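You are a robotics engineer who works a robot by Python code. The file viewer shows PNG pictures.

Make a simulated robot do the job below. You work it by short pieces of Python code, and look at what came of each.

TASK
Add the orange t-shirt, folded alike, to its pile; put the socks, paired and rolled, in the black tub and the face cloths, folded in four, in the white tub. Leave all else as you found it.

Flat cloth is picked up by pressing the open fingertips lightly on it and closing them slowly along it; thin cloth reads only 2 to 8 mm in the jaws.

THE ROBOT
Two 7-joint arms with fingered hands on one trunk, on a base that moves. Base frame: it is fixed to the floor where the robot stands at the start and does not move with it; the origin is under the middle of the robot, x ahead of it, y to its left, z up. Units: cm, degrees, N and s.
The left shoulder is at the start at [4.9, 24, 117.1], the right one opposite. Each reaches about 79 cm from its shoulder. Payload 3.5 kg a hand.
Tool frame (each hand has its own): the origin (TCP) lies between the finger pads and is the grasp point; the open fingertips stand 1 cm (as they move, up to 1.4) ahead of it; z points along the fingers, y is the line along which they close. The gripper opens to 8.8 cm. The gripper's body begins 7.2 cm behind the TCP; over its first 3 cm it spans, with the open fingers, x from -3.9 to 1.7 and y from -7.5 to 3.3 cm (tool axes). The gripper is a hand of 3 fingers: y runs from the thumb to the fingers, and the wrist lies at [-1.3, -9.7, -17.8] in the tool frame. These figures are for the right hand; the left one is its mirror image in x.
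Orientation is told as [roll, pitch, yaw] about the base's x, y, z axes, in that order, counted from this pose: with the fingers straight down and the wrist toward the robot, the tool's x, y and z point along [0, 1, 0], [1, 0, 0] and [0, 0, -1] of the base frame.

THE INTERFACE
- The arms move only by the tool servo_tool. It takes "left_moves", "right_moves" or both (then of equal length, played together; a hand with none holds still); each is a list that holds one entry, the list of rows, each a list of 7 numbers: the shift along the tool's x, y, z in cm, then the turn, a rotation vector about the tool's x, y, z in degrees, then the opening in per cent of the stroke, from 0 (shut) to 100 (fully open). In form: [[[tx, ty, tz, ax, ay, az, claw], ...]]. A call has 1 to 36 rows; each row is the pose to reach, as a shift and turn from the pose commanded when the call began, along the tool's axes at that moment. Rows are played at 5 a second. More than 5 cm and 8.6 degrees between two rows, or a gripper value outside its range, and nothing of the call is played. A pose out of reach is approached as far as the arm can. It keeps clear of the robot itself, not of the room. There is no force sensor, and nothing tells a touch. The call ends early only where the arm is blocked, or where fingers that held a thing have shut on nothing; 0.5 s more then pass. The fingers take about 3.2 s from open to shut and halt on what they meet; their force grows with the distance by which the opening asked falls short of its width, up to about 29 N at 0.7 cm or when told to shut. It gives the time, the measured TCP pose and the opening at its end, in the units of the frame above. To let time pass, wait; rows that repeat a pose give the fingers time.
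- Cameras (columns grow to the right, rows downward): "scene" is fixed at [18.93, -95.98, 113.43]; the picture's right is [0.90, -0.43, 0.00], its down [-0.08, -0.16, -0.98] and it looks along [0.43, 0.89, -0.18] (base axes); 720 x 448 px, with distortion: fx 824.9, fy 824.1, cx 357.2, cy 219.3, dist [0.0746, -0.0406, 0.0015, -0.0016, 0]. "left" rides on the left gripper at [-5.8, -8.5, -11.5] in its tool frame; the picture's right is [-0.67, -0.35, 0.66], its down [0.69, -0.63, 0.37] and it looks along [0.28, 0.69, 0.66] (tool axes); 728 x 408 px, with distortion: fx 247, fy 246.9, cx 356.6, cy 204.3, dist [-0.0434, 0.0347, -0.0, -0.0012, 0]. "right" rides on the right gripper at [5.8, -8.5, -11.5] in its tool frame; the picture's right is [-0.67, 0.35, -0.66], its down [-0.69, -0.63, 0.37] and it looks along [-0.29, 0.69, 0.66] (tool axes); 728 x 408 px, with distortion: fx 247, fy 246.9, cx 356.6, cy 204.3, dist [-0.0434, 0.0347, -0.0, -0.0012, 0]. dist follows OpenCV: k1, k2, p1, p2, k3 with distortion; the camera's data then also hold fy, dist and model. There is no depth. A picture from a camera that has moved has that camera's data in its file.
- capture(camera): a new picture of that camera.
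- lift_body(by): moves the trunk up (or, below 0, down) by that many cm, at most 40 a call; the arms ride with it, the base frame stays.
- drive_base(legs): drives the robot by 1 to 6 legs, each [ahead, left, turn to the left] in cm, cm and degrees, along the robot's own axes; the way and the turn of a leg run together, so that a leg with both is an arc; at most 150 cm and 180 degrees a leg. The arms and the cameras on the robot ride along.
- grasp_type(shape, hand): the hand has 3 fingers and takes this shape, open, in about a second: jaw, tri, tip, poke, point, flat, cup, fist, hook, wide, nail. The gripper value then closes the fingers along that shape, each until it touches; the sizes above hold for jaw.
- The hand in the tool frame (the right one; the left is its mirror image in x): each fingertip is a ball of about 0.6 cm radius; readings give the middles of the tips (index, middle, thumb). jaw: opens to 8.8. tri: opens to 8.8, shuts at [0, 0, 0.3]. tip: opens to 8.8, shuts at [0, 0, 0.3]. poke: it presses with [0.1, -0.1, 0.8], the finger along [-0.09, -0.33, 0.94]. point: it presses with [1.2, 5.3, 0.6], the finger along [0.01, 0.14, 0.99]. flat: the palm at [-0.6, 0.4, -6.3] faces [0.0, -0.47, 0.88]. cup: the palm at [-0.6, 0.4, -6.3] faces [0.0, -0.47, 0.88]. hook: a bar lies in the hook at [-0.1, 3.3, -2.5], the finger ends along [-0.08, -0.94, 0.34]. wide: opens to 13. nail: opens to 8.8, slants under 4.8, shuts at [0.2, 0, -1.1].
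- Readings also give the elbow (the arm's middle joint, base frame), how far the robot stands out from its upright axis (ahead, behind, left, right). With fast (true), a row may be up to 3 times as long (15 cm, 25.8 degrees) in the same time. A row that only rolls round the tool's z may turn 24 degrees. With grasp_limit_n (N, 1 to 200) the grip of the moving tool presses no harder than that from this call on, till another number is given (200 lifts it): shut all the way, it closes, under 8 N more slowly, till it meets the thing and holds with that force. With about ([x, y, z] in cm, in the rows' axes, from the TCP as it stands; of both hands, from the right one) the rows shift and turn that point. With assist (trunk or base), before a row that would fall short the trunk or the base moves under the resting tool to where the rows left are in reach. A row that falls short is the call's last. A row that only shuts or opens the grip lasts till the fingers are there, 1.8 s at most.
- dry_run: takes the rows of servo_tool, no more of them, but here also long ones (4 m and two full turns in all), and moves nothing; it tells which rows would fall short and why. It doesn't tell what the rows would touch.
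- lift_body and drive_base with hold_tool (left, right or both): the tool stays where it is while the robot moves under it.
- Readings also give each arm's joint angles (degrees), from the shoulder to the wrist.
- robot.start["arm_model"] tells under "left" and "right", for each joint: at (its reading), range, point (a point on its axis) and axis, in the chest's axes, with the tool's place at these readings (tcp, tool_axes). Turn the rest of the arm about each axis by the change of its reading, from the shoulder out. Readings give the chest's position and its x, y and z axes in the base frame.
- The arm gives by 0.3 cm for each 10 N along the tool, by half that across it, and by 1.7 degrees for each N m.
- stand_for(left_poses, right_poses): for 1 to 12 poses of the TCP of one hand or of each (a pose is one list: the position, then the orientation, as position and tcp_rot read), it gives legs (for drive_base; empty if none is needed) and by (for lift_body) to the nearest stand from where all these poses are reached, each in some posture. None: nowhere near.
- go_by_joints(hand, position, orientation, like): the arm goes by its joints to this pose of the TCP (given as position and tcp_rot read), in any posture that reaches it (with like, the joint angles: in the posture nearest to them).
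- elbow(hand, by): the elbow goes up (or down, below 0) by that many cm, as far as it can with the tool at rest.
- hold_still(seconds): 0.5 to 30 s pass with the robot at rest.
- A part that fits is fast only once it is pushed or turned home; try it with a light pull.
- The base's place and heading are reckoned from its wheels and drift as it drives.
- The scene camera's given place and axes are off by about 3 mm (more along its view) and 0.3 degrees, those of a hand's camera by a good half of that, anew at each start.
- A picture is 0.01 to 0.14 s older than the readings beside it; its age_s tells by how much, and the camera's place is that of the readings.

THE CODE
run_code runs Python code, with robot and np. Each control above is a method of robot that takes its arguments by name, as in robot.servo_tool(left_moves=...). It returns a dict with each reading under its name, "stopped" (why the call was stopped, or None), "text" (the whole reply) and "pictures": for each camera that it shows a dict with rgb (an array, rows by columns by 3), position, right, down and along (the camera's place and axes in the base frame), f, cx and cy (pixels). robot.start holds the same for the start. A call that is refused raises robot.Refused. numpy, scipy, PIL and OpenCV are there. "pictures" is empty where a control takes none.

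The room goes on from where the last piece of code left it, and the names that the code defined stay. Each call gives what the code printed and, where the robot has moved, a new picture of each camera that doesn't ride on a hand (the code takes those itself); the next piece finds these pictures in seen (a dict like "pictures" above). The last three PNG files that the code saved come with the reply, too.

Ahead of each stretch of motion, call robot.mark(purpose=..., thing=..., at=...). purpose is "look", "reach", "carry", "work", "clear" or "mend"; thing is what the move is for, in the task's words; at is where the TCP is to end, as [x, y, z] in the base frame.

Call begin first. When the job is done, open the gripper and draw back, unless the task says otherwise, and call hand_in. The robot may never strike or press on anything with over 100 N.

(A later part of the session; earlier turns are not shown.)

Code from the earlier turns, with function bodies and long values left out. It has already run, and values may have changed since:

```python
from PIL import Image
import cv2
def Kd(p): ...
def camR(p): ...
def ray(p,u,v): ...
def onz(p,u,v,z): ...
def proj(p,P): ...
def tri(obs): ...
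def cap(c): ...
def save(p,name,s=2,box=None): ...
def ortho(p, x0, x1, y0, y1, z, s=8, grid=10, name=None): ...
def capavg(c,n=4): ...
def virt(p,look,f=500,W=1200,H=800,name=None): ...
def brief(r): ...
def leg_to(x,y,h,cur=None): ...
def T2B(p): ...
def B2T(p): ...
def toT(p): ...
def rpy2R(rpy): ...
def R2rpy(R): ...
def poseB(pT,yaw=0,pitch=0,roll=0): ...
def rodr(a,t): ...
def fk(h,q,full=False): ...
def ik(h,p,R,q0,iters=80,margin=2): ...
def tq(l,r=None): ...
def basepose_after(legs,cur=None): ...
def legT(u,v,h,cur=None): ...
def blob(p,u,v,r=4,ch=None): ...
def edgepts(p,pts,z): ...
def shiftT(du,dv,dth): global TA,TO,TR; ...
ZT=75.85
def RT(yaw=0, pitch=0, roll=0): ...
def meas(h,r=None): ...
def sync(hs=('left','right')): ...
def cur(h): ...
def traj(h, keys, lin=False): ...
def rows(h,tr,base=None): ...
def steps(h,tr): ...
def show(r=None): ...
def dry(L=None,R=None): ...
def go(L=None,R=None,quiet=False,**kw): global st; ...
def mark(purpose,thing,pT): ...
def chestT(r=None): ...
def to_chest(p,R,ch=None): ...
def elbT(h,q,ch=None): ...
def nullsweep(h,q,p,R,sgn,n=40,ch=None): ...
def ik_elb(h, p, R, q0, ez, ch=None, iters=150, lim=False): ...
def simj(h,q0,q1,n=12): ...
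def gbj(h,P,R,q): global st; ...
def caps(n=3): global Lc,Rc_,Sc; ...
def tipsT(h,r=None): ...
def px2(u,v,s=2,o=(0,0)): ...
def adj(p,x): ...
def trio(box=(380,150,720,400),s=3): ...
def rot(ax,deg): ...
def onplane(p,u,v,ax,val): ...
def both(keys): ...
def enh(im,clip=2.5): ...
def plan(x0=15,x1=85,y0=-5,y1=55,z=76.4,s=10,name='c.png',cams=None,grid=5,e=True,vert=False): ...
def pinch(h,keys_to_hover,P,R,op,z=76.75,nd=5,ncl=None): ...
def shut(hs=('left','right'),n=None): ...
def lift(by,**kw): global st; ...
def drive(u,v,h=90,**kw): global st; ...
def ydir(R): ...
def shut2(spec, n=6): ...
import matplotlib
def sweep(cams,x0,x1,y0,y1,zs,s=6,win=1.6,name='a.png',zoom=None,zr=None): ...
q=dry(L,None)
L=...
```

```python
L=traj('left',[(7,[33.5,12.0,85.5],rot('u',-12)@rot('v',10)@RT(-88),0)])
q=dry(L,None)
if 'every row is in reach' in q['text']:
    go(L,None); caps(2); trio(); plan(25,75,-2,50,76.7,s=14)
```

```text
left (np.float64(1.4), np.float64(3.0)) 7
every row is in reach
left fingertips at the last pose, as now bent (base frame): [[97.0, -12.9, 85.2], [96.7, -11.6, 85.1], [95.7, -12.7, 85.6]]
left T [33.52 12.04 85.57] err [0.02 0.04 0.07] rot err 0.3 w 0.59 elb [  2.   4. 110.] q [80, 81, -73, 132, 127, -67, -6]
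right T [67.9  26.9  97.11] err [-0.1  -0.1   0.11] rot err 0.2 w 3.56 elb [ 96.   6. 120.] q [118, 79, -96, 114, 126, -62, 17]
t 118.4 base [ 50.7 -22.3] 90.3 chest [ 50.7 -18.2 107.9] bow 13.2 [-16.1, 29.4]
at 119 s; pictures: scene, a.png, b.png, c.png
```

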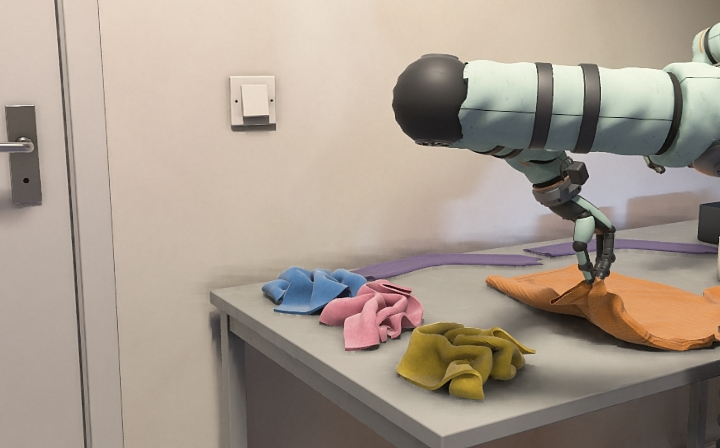

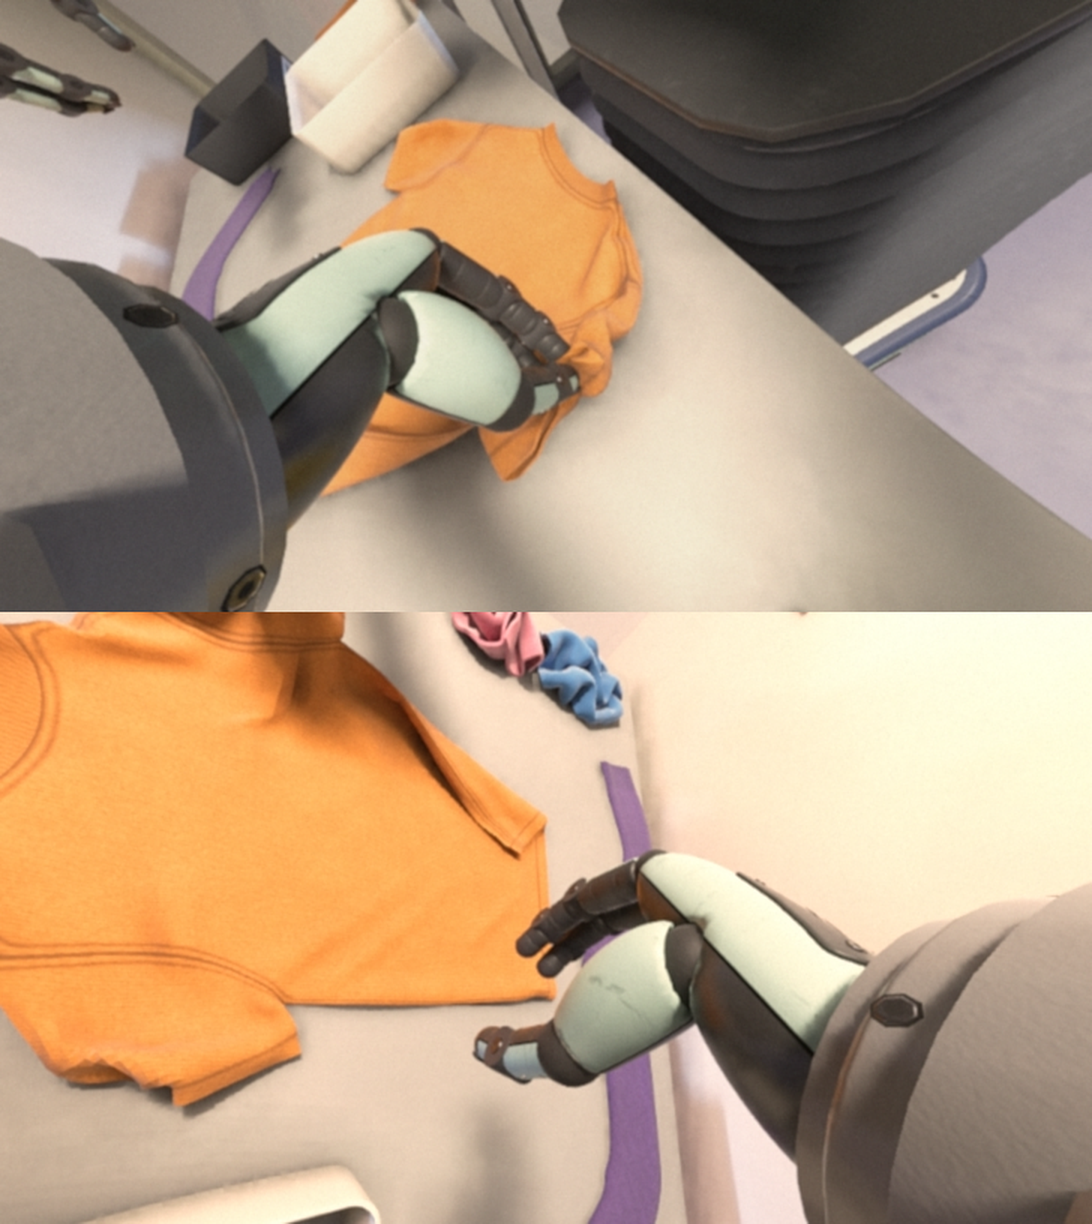

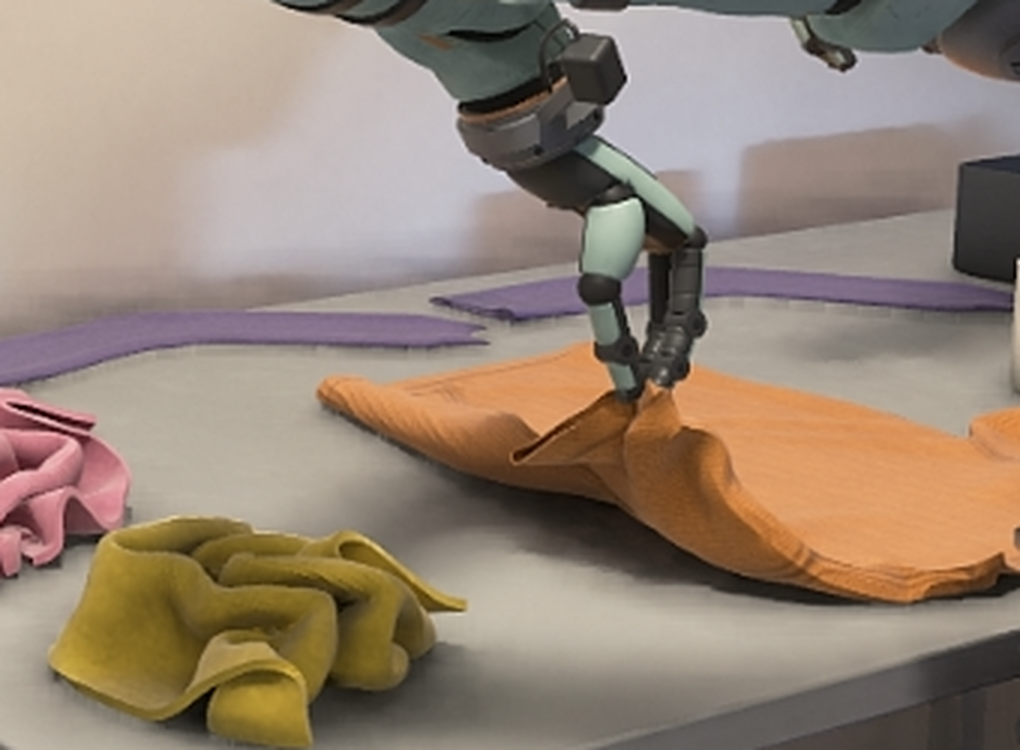

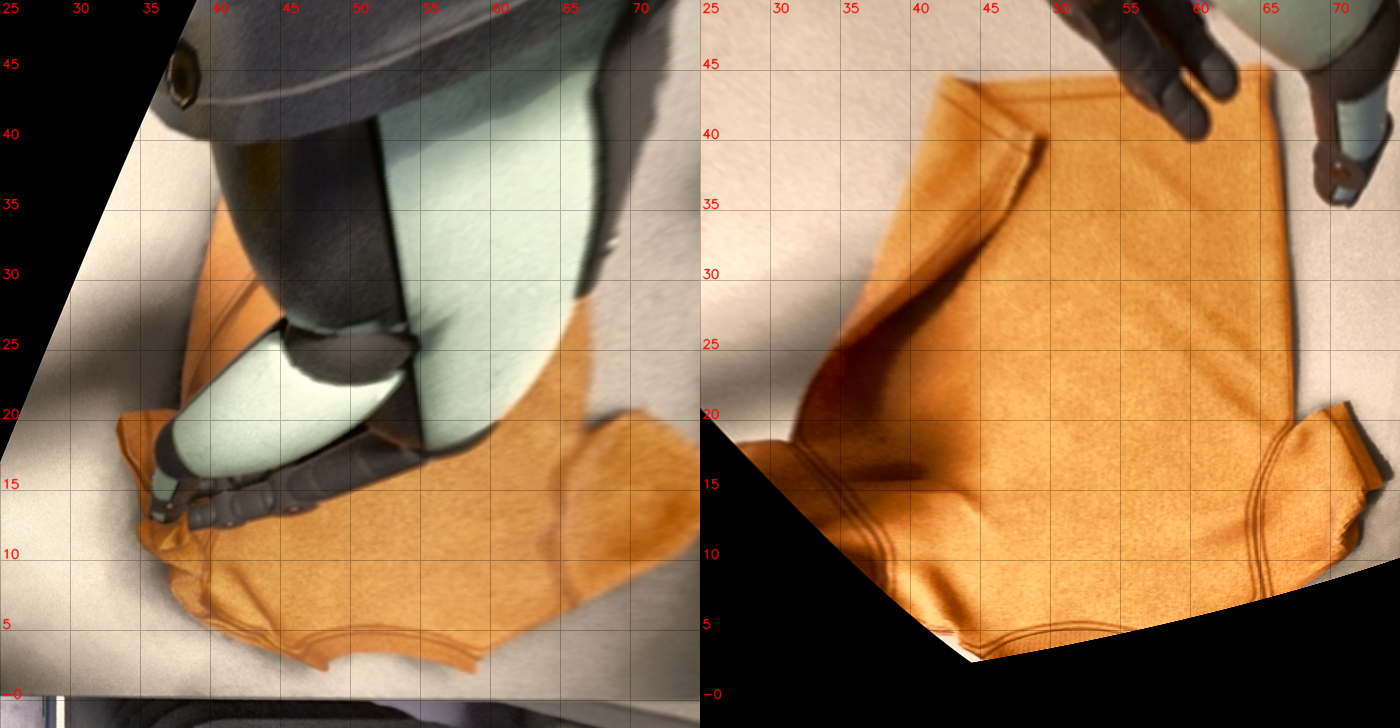

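```python
L=traj('left',[(5,[42.5,13.2,84.6],rot('u',-8)@rot('v',18)@RT(-88),0),(11,[50.8,14,79.8],rot('v',35)@RT(-88),0)])
q=dry(L,None)
if 'every row is in reach' in q['text']:
    go(L,None); caps(2); trio(); plan(25,75,-2,50,76.9,s=14)
```

```text
left (np.float64(2.0), np.float64(3.1)) 11
every row is in reach
left fingertips at the last pose, as now bent (base frame): [[113.9, -9.7, 79.1], [113.6, -8.3, 79.4], [112.9, -9.5, 80.1]]
left T [50.89 14.05 79.84] err [0.09 0.05 0.04] rot err 0.3 w 0.59 elb [ 26.  18. 110.] q [103, 29, -92, 111, 108, -83, 39]
right T [67.98 26.91 97.09] err [-0.02 -0.09  0.09] rot err 0.2 w 3.56 elb [ 96.   5. 121.] q [118, 79, -96, 114, 126, -62, 17]
t 121.5 base [ 50.7 -22.3] 90.3 chest [ 50.8 -18.1 107.9] bow 13.2 [-16.1, 29.4]
at 122 s; pictures: scene, a.png, b.png, c.png
```

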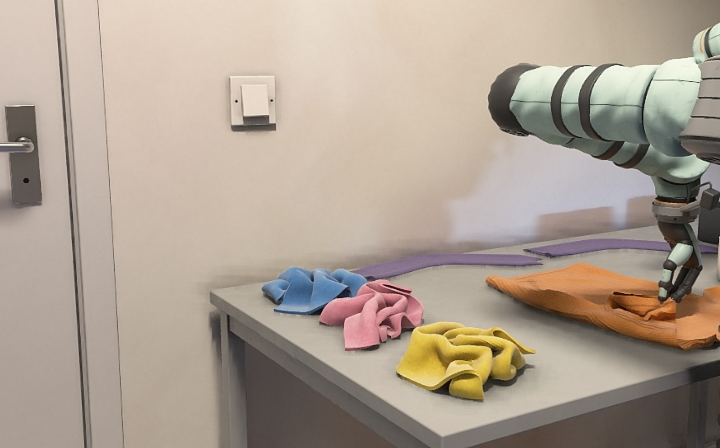

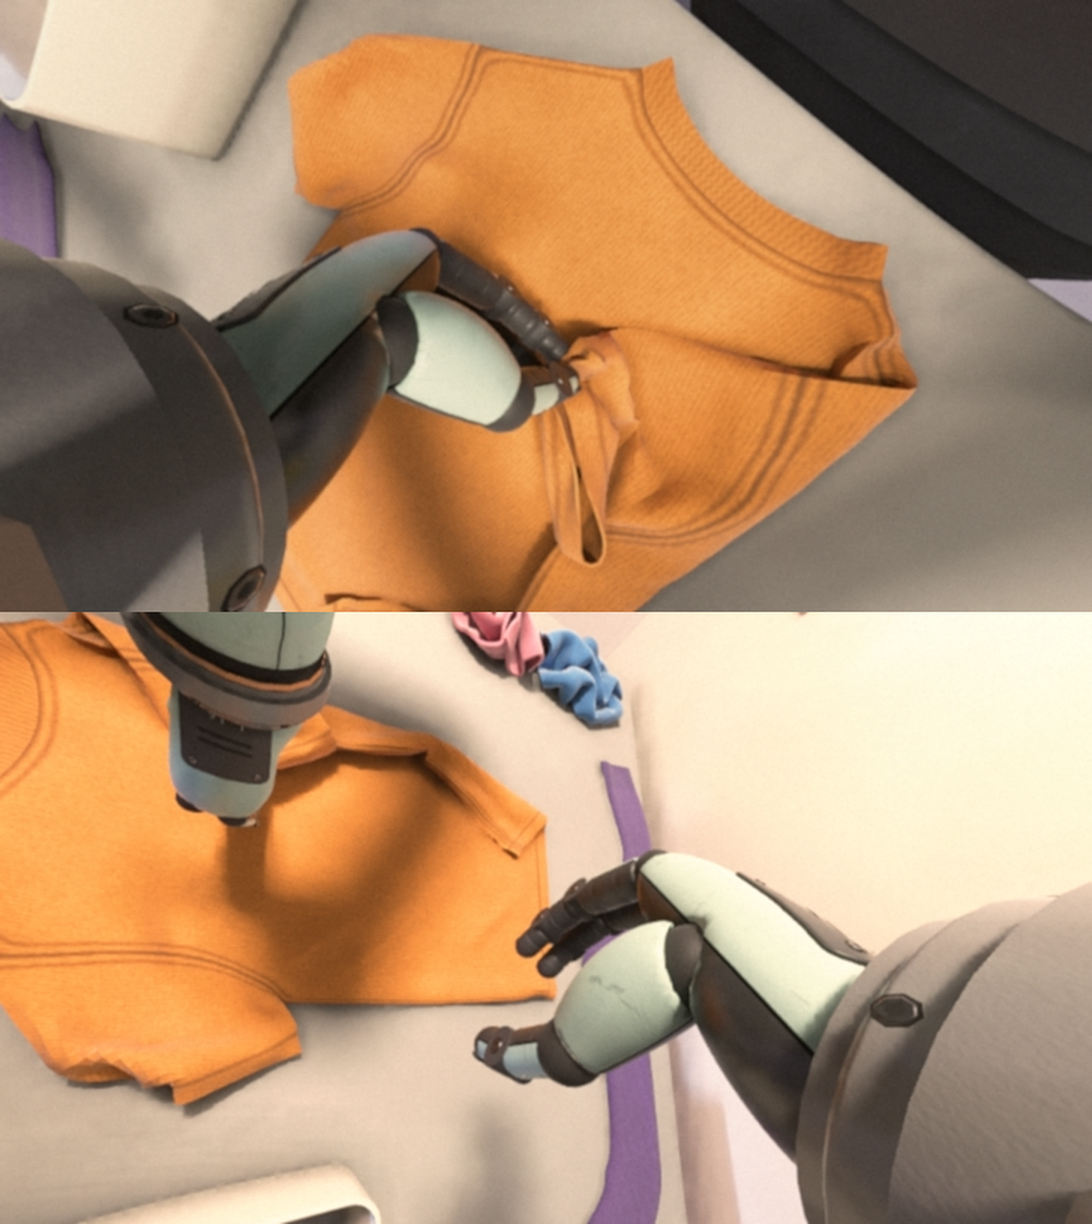

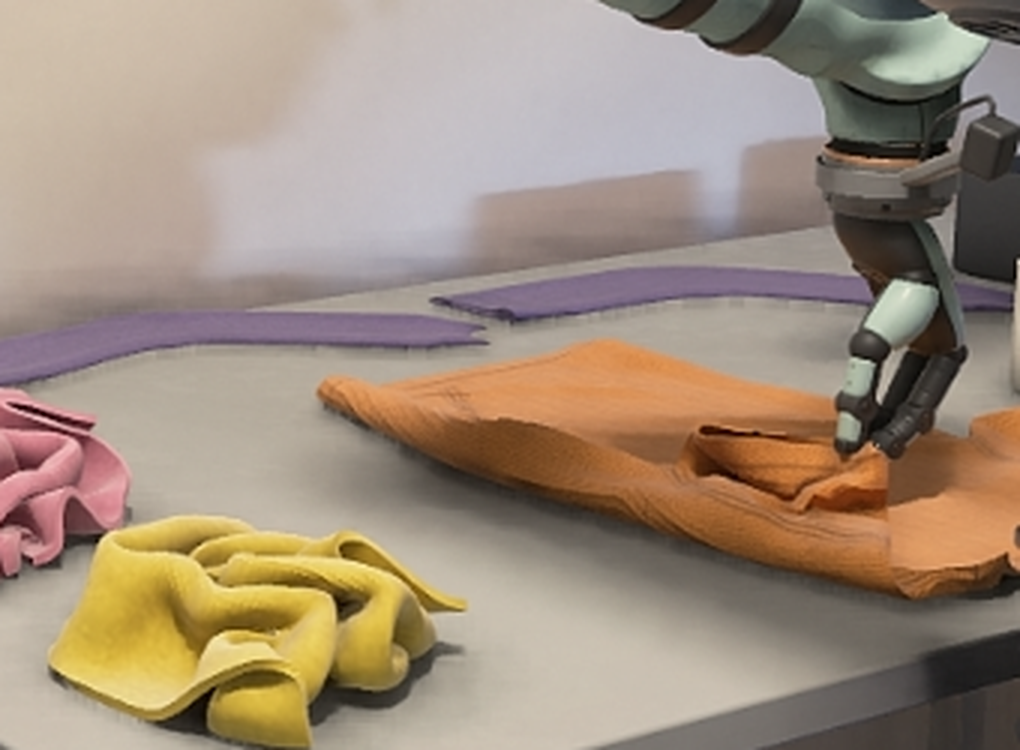

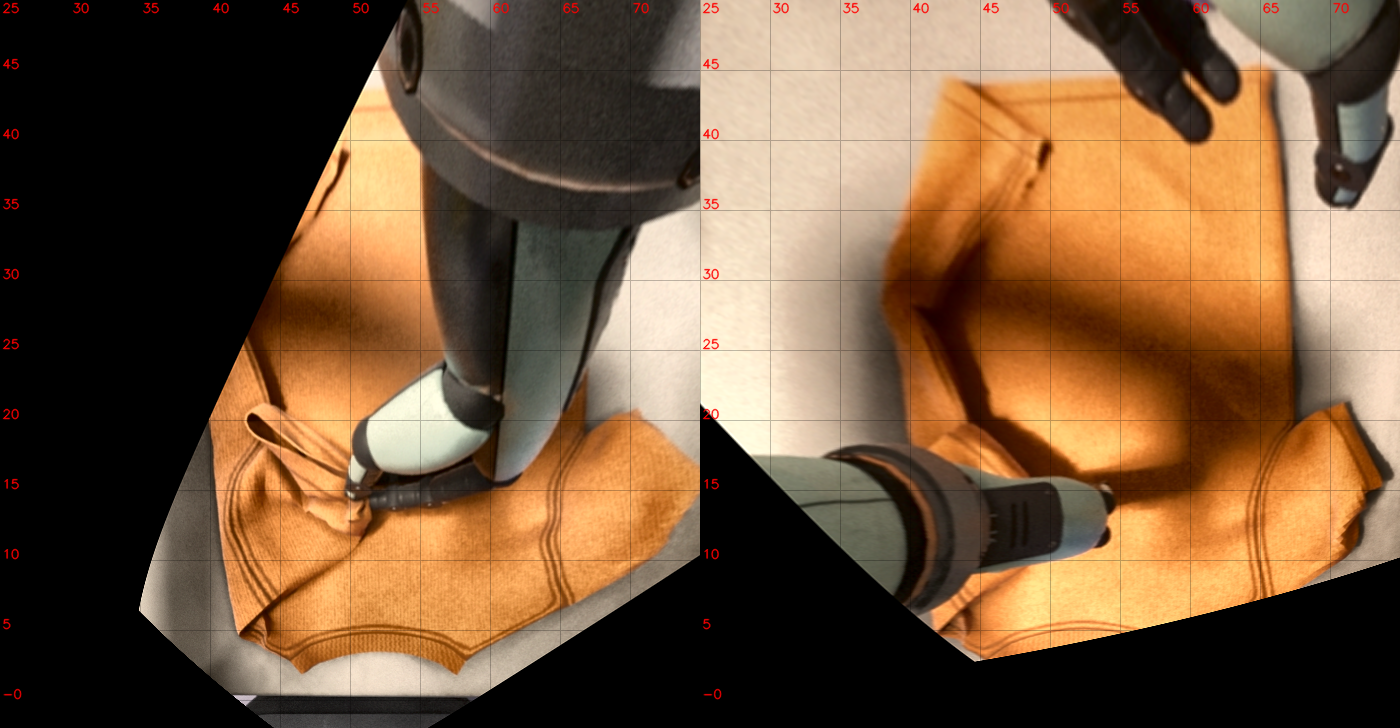

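```python
L=traj('left',[(6,[54.3,12.6,78.3],rot('v',30)@RT(-88),0)])
R=traj('right',[(9,[49,39,81],RT(45),0),(13,[47.6,39.6,77.2],RT(45),0)])
q=dry(L+[L[-1]]*7,R)
if 'every row is in reach' in q['text']:
    go(L,R); caps(1); a=ortho(dict(Lc,rgb=enh(Lc['rgb'])),25,75,-2,50,76.9,s=14,grid=5)
    mark('mend','orange t-shirt',[48.3,43.4,77.2])
    go(None,traj('right',[(5,[48.3,43.4,77.2],None,0)]))
    caps(2); trio(); plan(25,75,-2,50,76.9,s=14)
```

```text
left (np.float64(0.7), np.float64(0.8)) 13
right (np.float64(4.5), np.float64(1.6)) 13
every row is in reach
left fingertips at the last pose, as now bent (base frame): [[117.4, -10.8, 77.7], [117.2, -9.4, 78.0], [116.5, -10.6, 78.5]]
right fingertips at the last pose, as now bent (base frame): [[106.2, 17.1, 76.9], [107.2, 18.3, 76.8], [110.2, 14.4, 77.0]]
left T [54.37 12.62 78.34] err [0.07 0.02 0.04] rot err 0.3 w 0.59 elb [ 28.  18. 108.] q [100, 25, -91, 109, 101, -79, 42]
right T [47.64 39.61 77.24] err [0.04 0.01 0.04] rot err 0.3 w 0.0 elb [ 77.  18. 107.] q [99, 30, -100, 72, 89, -34, 37]
t 125.2 base [ 50.7 -22.3] 90.3 chest [ 50.8 -18.1 107.9] bow 13.3 [-16.1, 29.4]
left T [54.37 12.63 78.34] err [0.07 0.03 0.04] rot err 0.3 w 0.59 elb [ 28.  18. 108.] q [100, 25, -91, 109, 101, -79, 42]
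right T [48.33 43.42 77.2 ] err [0.03 0.02 0.  ] rot err 0.3 w 0.0 elb [ 75.  18. 105.] q [96, 26, -94, 58, 101, -38, 19]
t 126.7 base [ 50.7 -22.3] 90.3 chest [ 50.8 -18.1 107.9] bow 13.3 [-16.1, 29.4]
at 127 s; pictures: scene, a.png, b.png, c.png
```

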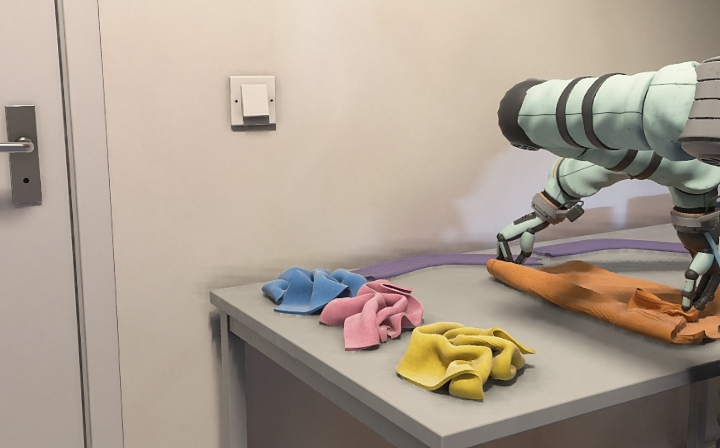

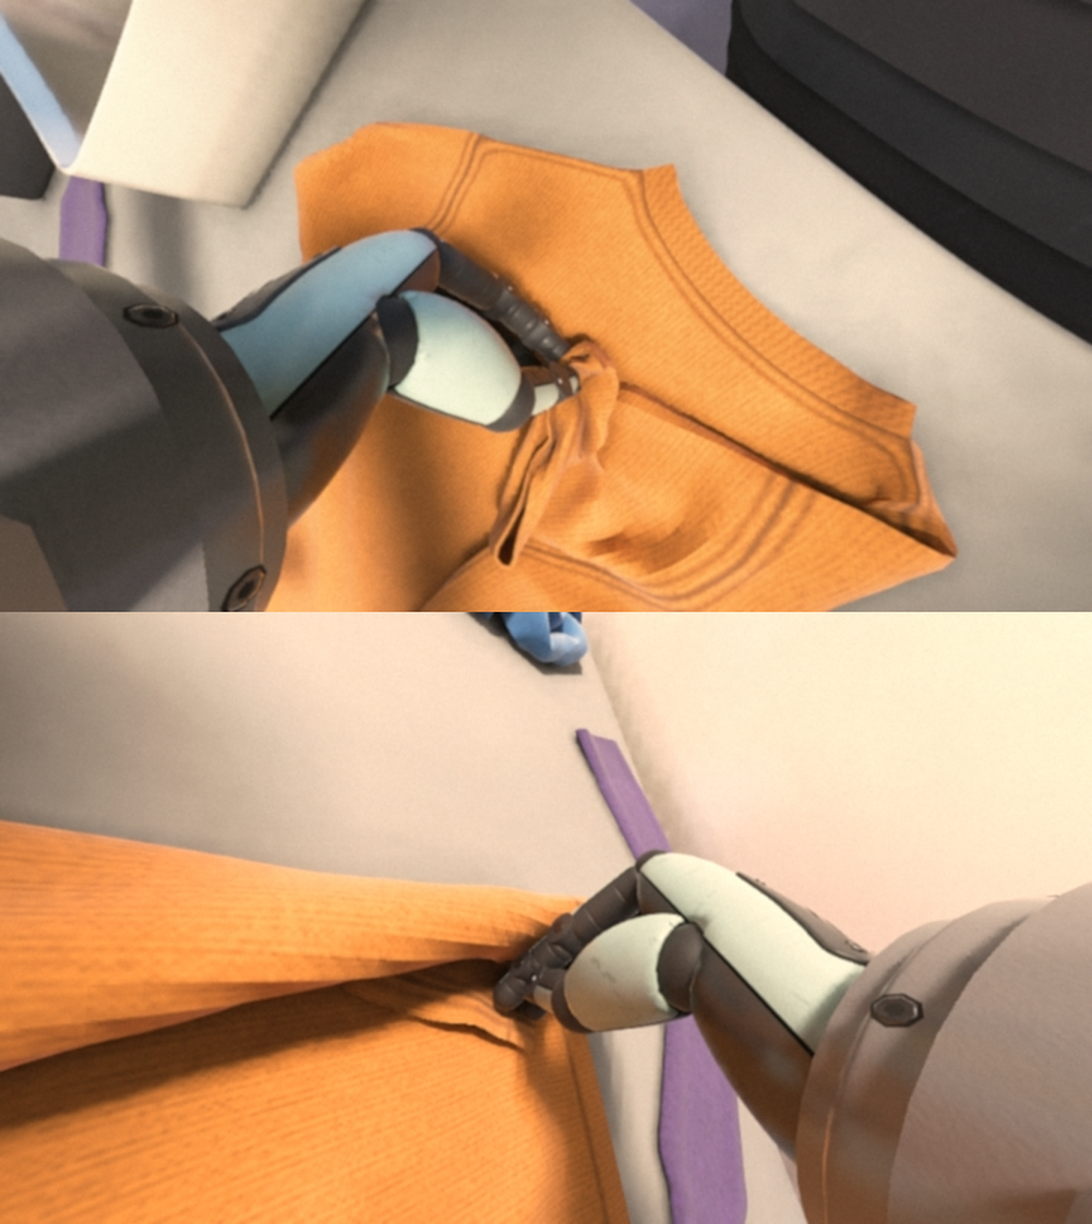

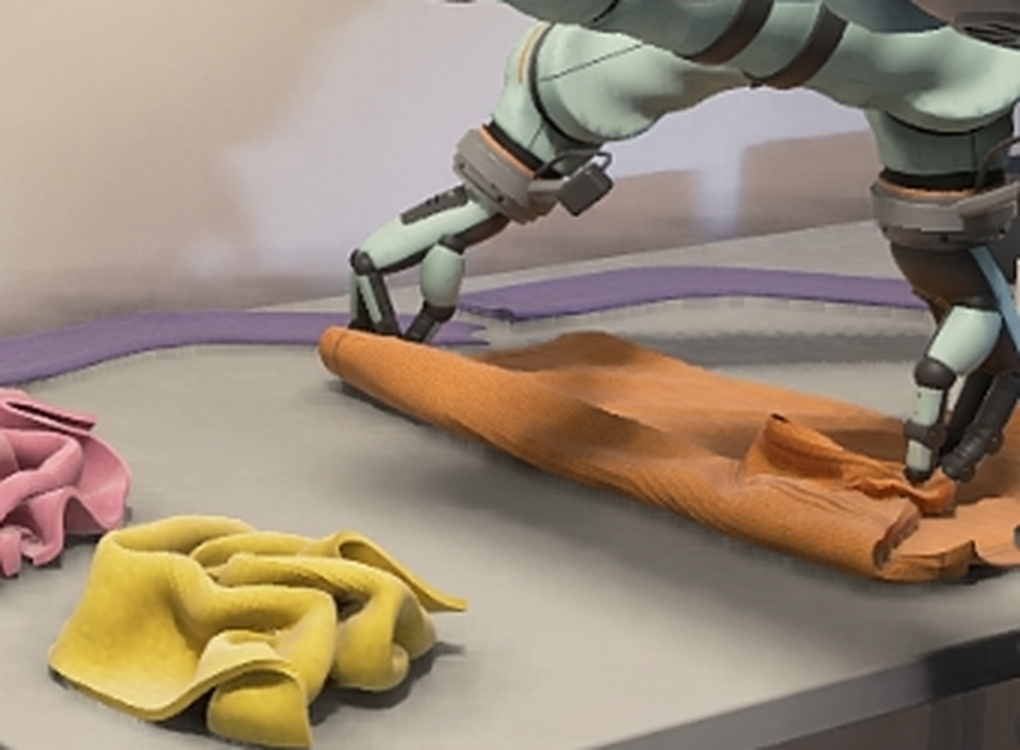

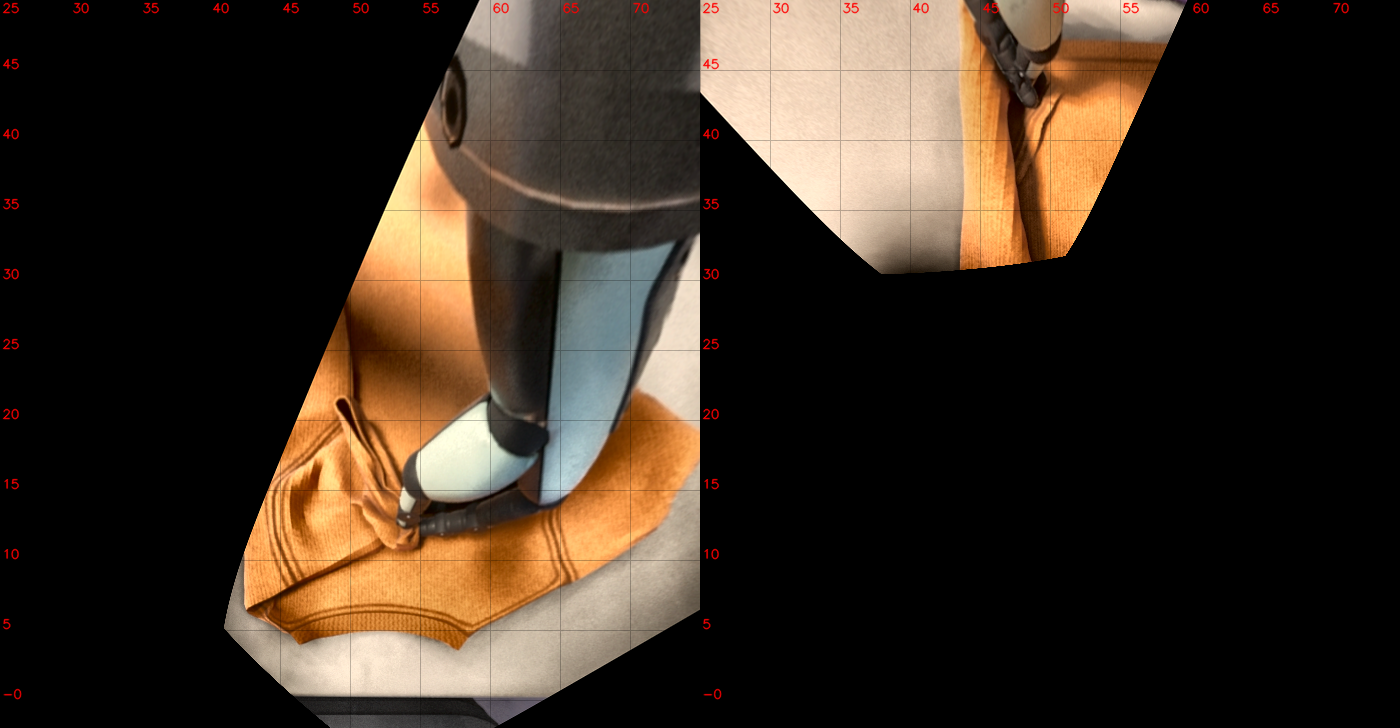

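```python
mark('clear','orange t-shirt',[42,20,98])
L=traj('left',[(3,[54.8,12.7,78.5],None,22),(6,[57,13,82],None,30),(18,[42,20,98],RT(-40,-15),42)])
R=traj('right',[(3,[48.8,43.4,81],None,0),(18,[68,28,97],RT(55,-10),42)])
q=dry(L,R)
if 'every row is in reach' in q['text']:
    go(L,R); caps(4); trio(); plan(30,80,-0,52,77,s=14)
    _=sweep([Rc_,Lc],38,76,2,50,list(np.arange(75.5,81,.1)),s=6,name='a.png')
```

```text
left (np.float64(3.2), np.float64(4.2)) 18
right (np.float64(3.0), np.float64(0.9)) 18
every row is in reach
left fingertips at the last pose, as now bent (base frame): [[104.8, -3.7, 97.6], [103.6, -3.0, 97.7], [103.9, -4.4, 98.1]]
right fingertips at the last pose, as now bent (base frame): [[129.7, 5.2, 97.1], [130.0, 6.7, 96.8], [129.0, 6.3, 97.1]]
left T [42.05 20.03 98.05] err [0.05 0.03 0.05] rot err 0.2 w 3.53 elb [ 10.  10. 120.] q [117, 67, -82, 126, 118, -79, 68]
right T [68.04 27.97 97.02] err [ 0.04 -0.03  0.02] rot err 0.3 w 3.61 elb [ 96.   6. 119.] q [114, 78, -91, 112, 125, -65, 18]
t 131.6 base [ 50.7 -22.3] 90.3 chest [ 50.8 -18.1 107.8] bow 13.3 [-16.1, 29.4]
at 132 s; pictures: scene, b.png, c.png, a.png
```

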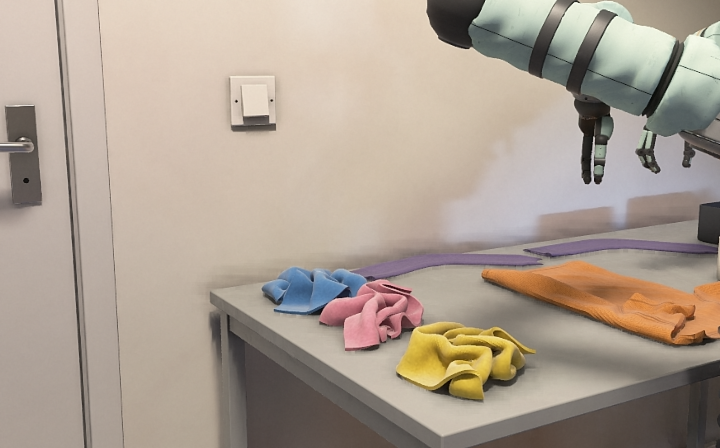

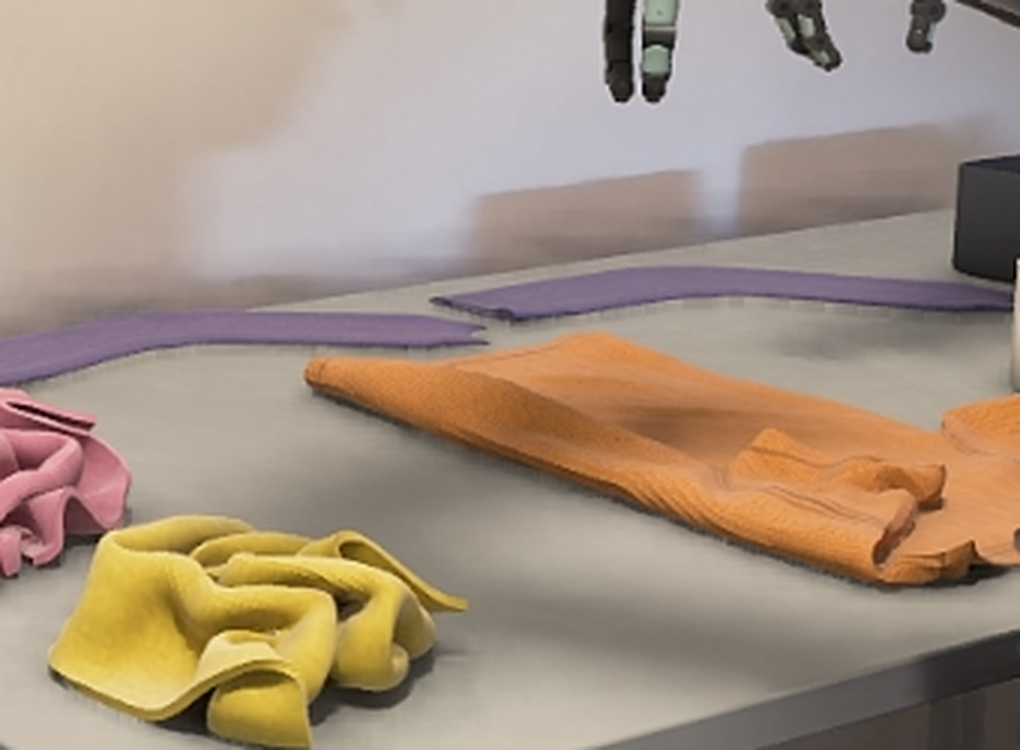

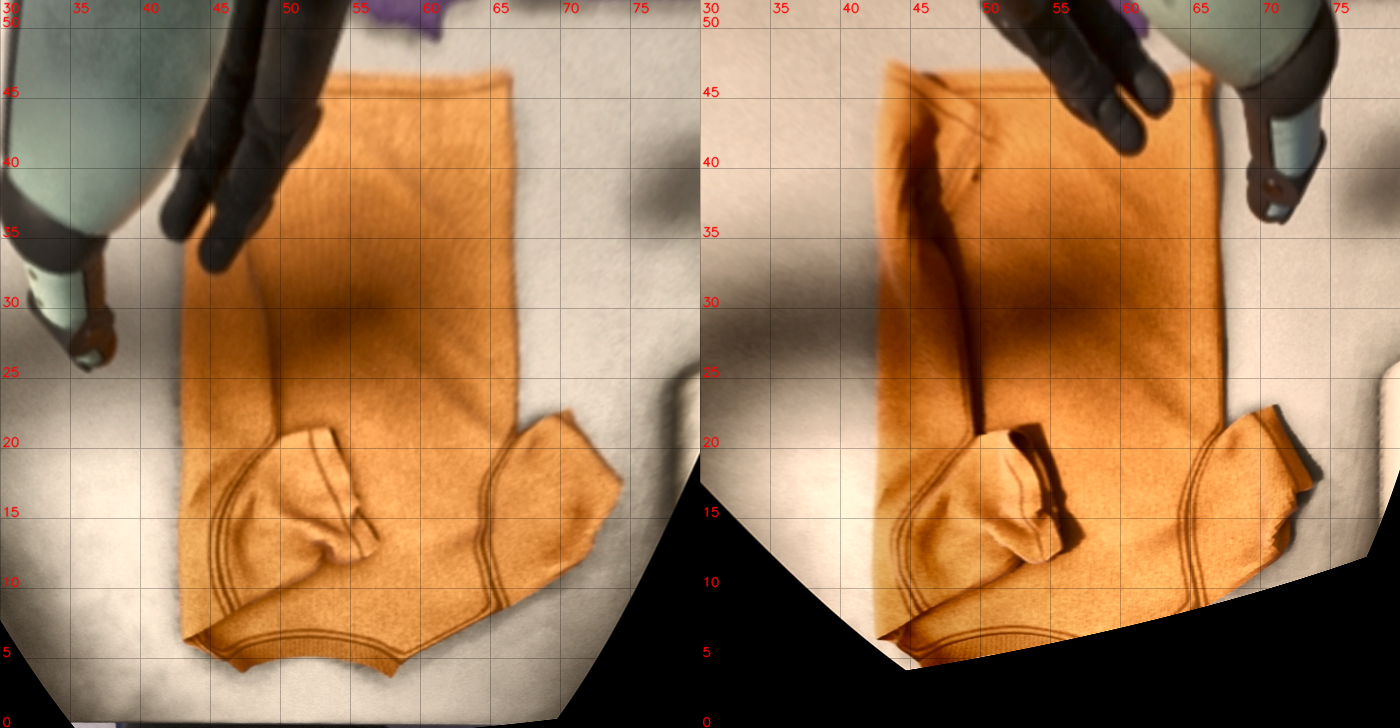

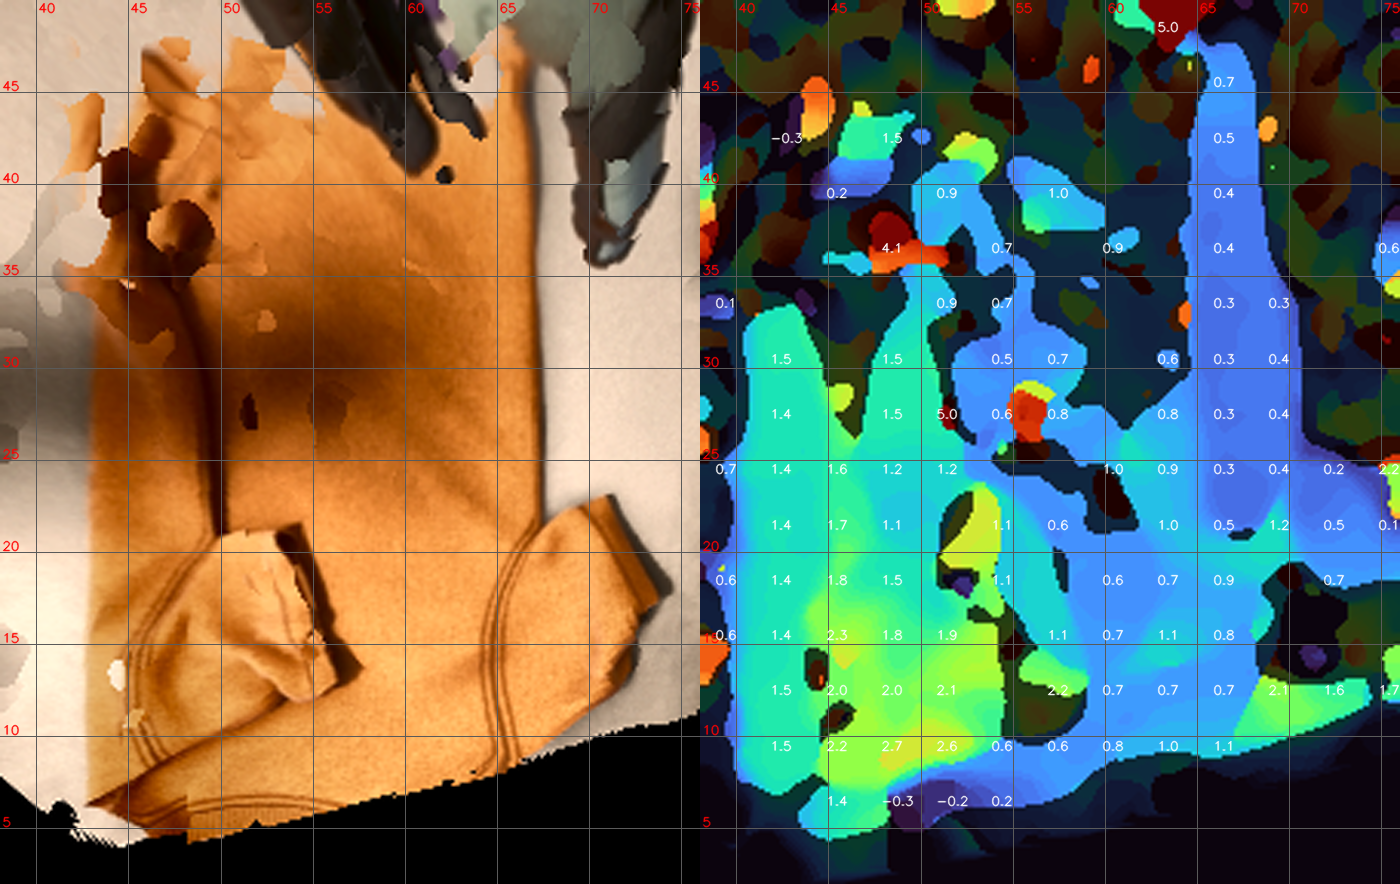

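```python
mark('reach','orange t-shirt',[72.4,17.3,76.8])
L=pinch('left',[(11,[70.5,17.5,85],RT(-80),42)],[72.4,17.5],RT(-80),42,z=76.8,nd=6)
R=pinch('right',[(11,[65.6,43.3,84],RT(68),42)],[65.4,44.0],RT(68),42,z=76.8,nd=6)
q=dry(L,R)
if 'every row is in reach' in q['text']:
    go(L,R); go(traj('left',[(6,None,None,0),(7,None,None,0)]),traj('right',[(6,None,None,0),(7,None,None,0)]),grasp_limit_n=12)
    caps(2); trio(); plan(30,80,-0,52,76.7,s=14)
```

```text
left (np.float64(4.1), np.float64(3.9)) 17
right (np.float64(2.4), np.float64(1.5)) 17
every row is in reach
left fingertips at the last pose, as now bent (base frame): [[137.1, -4.2, 76.6], [136.7, -2.8, 76.6], [132.2, -4.9, 76.6]]
right fingertips at the last pose, as now bent (base frame): [[123.4, 21.8, 76.4], [123.8, 23.2, 76.5], [128.2, 20.8, 76.6]]
left T [72.54 17.41 77.2 ] err [ 0.14 -0.09  0.4 ] rot err 0.4 w 3.61 elb [ 35.  16. 101.] q [92, 9, -84, 83, 78, -51, 35]
right T [65.4  43.96 77.05] err [ 0.   -0.04  0.25] rot err 0.2 w 3.61 elb [ 85.  15. 102.] q [83, 43, -77, 53, 135, -58, -40]
t 135.4 base [ 50.7 -22.3] 90.3 chest [ 50.8 -18.2 108. ] bow 13.2 [-16.1, 29.4]
left T [72.51 17.46 77.09] err [ 0.11 -0.04  0.29] rot err 0.3 w 0.67 elb [ 35.  16. 101.] q [92, 9, -84, 84, 78, -51, 35]
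right T [65.43 43.96 76.96] err [ 0.03 -0.04  0.16] rot err 0.2 w 0.98 elb [ 85.  15. 102.] q [83, 43, -77, 53, 135, -58, -40]
t 138.0 base [ 50.7 -22.3] 90.3 chest [ 50.8 -18.2 107.9] bow 13.2 [-16.1, 29.4]
at 138 s; pictures: scene, a.png, b.png, c.png
```

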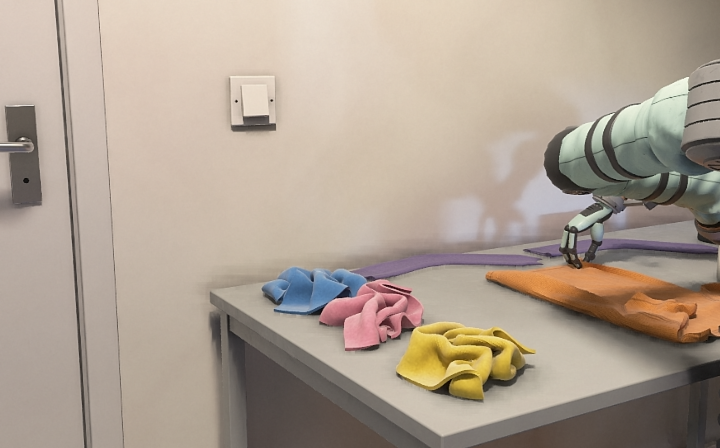

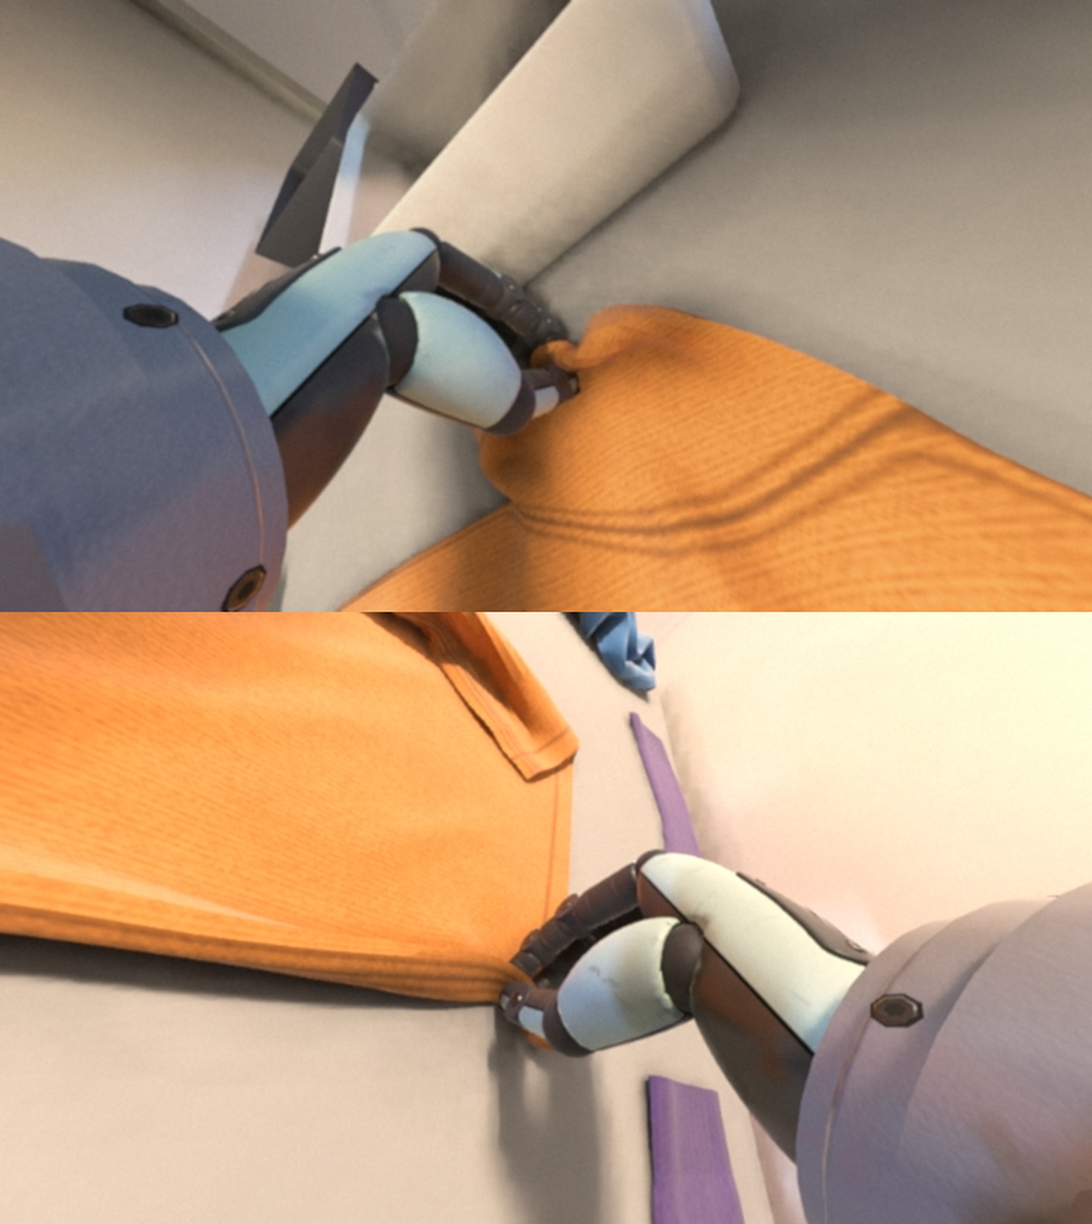

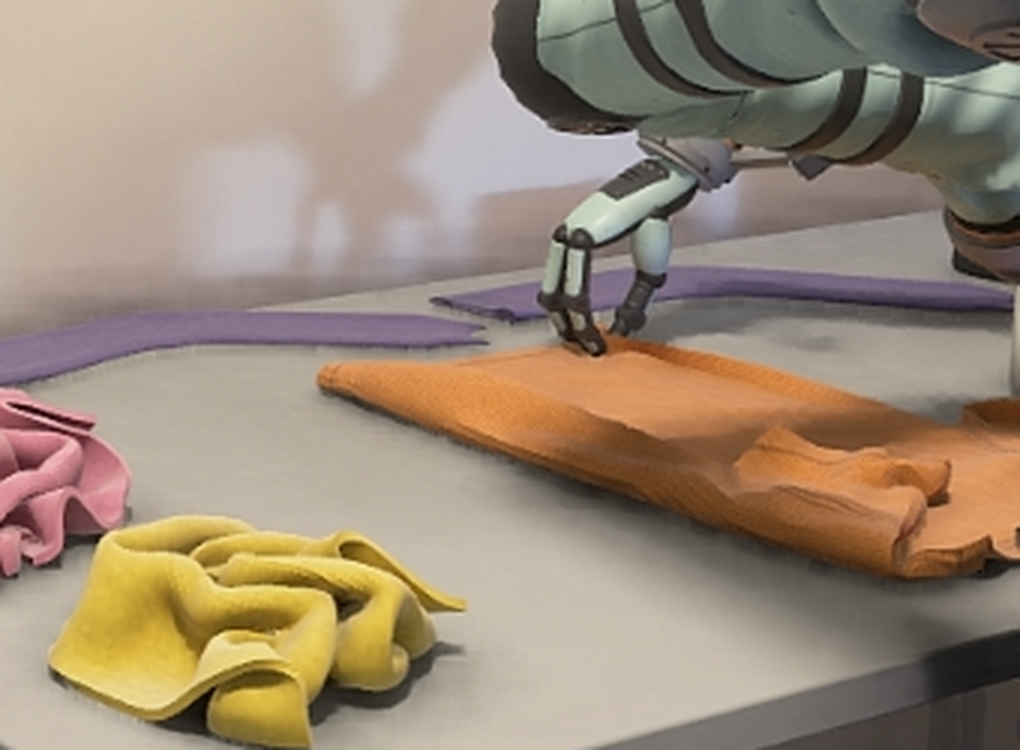

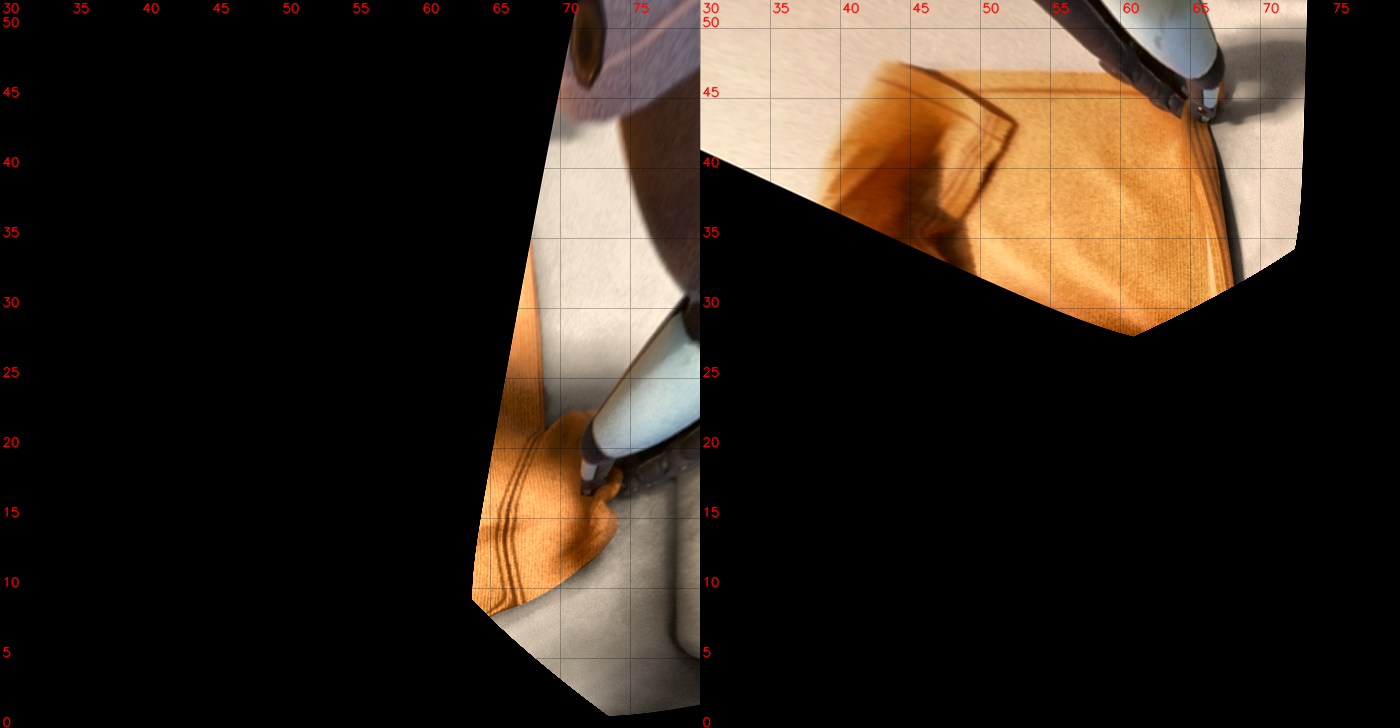

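```python
mark('work','orange t-shirt',[54,17.3,79.8])
L=traj('left',[(3,[71.3,17.5,80.3],RT(-82),0),(8,[63,17.4,84],rot('v',-10)@RT(-86),0),(14,[54,17.2,80.2],rot('v',-20)@RT(-92),0)])
R=traj('right',[(3,[65,44.2,78.8],rot('u',5)@RT(68),0),(8,[62.3,44.6,80.3],rot('u',14)@rot('v',-15)@RT(72),0),(14,[58.6,44.6,78.6],rot('u',20)@rot('v',-30)@RT(78),0)])
q=dry(L,R)
if 'every row is in reach' in q['text']:
    go(L,R); caps(2); trio(); plan(30,80,-0,52,77.2,s=14)
```

```text
left (np.float64(2.1), np.float64(2.2)) 14
right (np.float64(0.8), np.float64(3.5)) 14
every row is in reach
left fingertips at the last pose, as now bent (base frame): [[117.1, -6.5, 80.2], [116.9, -5.0, 80.3], [115.8, -6.0, 80.0]]
right fingertips at the last pose, as now bent (base frame): [[118.3, 21.7, 78.0], [118.4, 22.8, 78.6], [119.3, 21.5, 78.7]]
left T [53.99 17.23 80.27] err [-0.01  0.03  0.07] rot err 0.2 w 0.42 elb [ 11.  12. 100.] q [73, 50, -77, 116, 95, -29, -16]
right T [58.61 44.62 78.65] err [0.01 0.02 0.05] rot err 0.3 w 0.59 elb [ 77.  18. 110.] q [104, 31, -105, 66, 96, -51, -2]
t 141.9 base [ 50.7 -22.3] 90.3 chest [ 50.7 -18.1 107.9] bow 13.3 [-16.1, 29.4]
at 142 s; pictures: scene, a.png, b.png, c.png
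```

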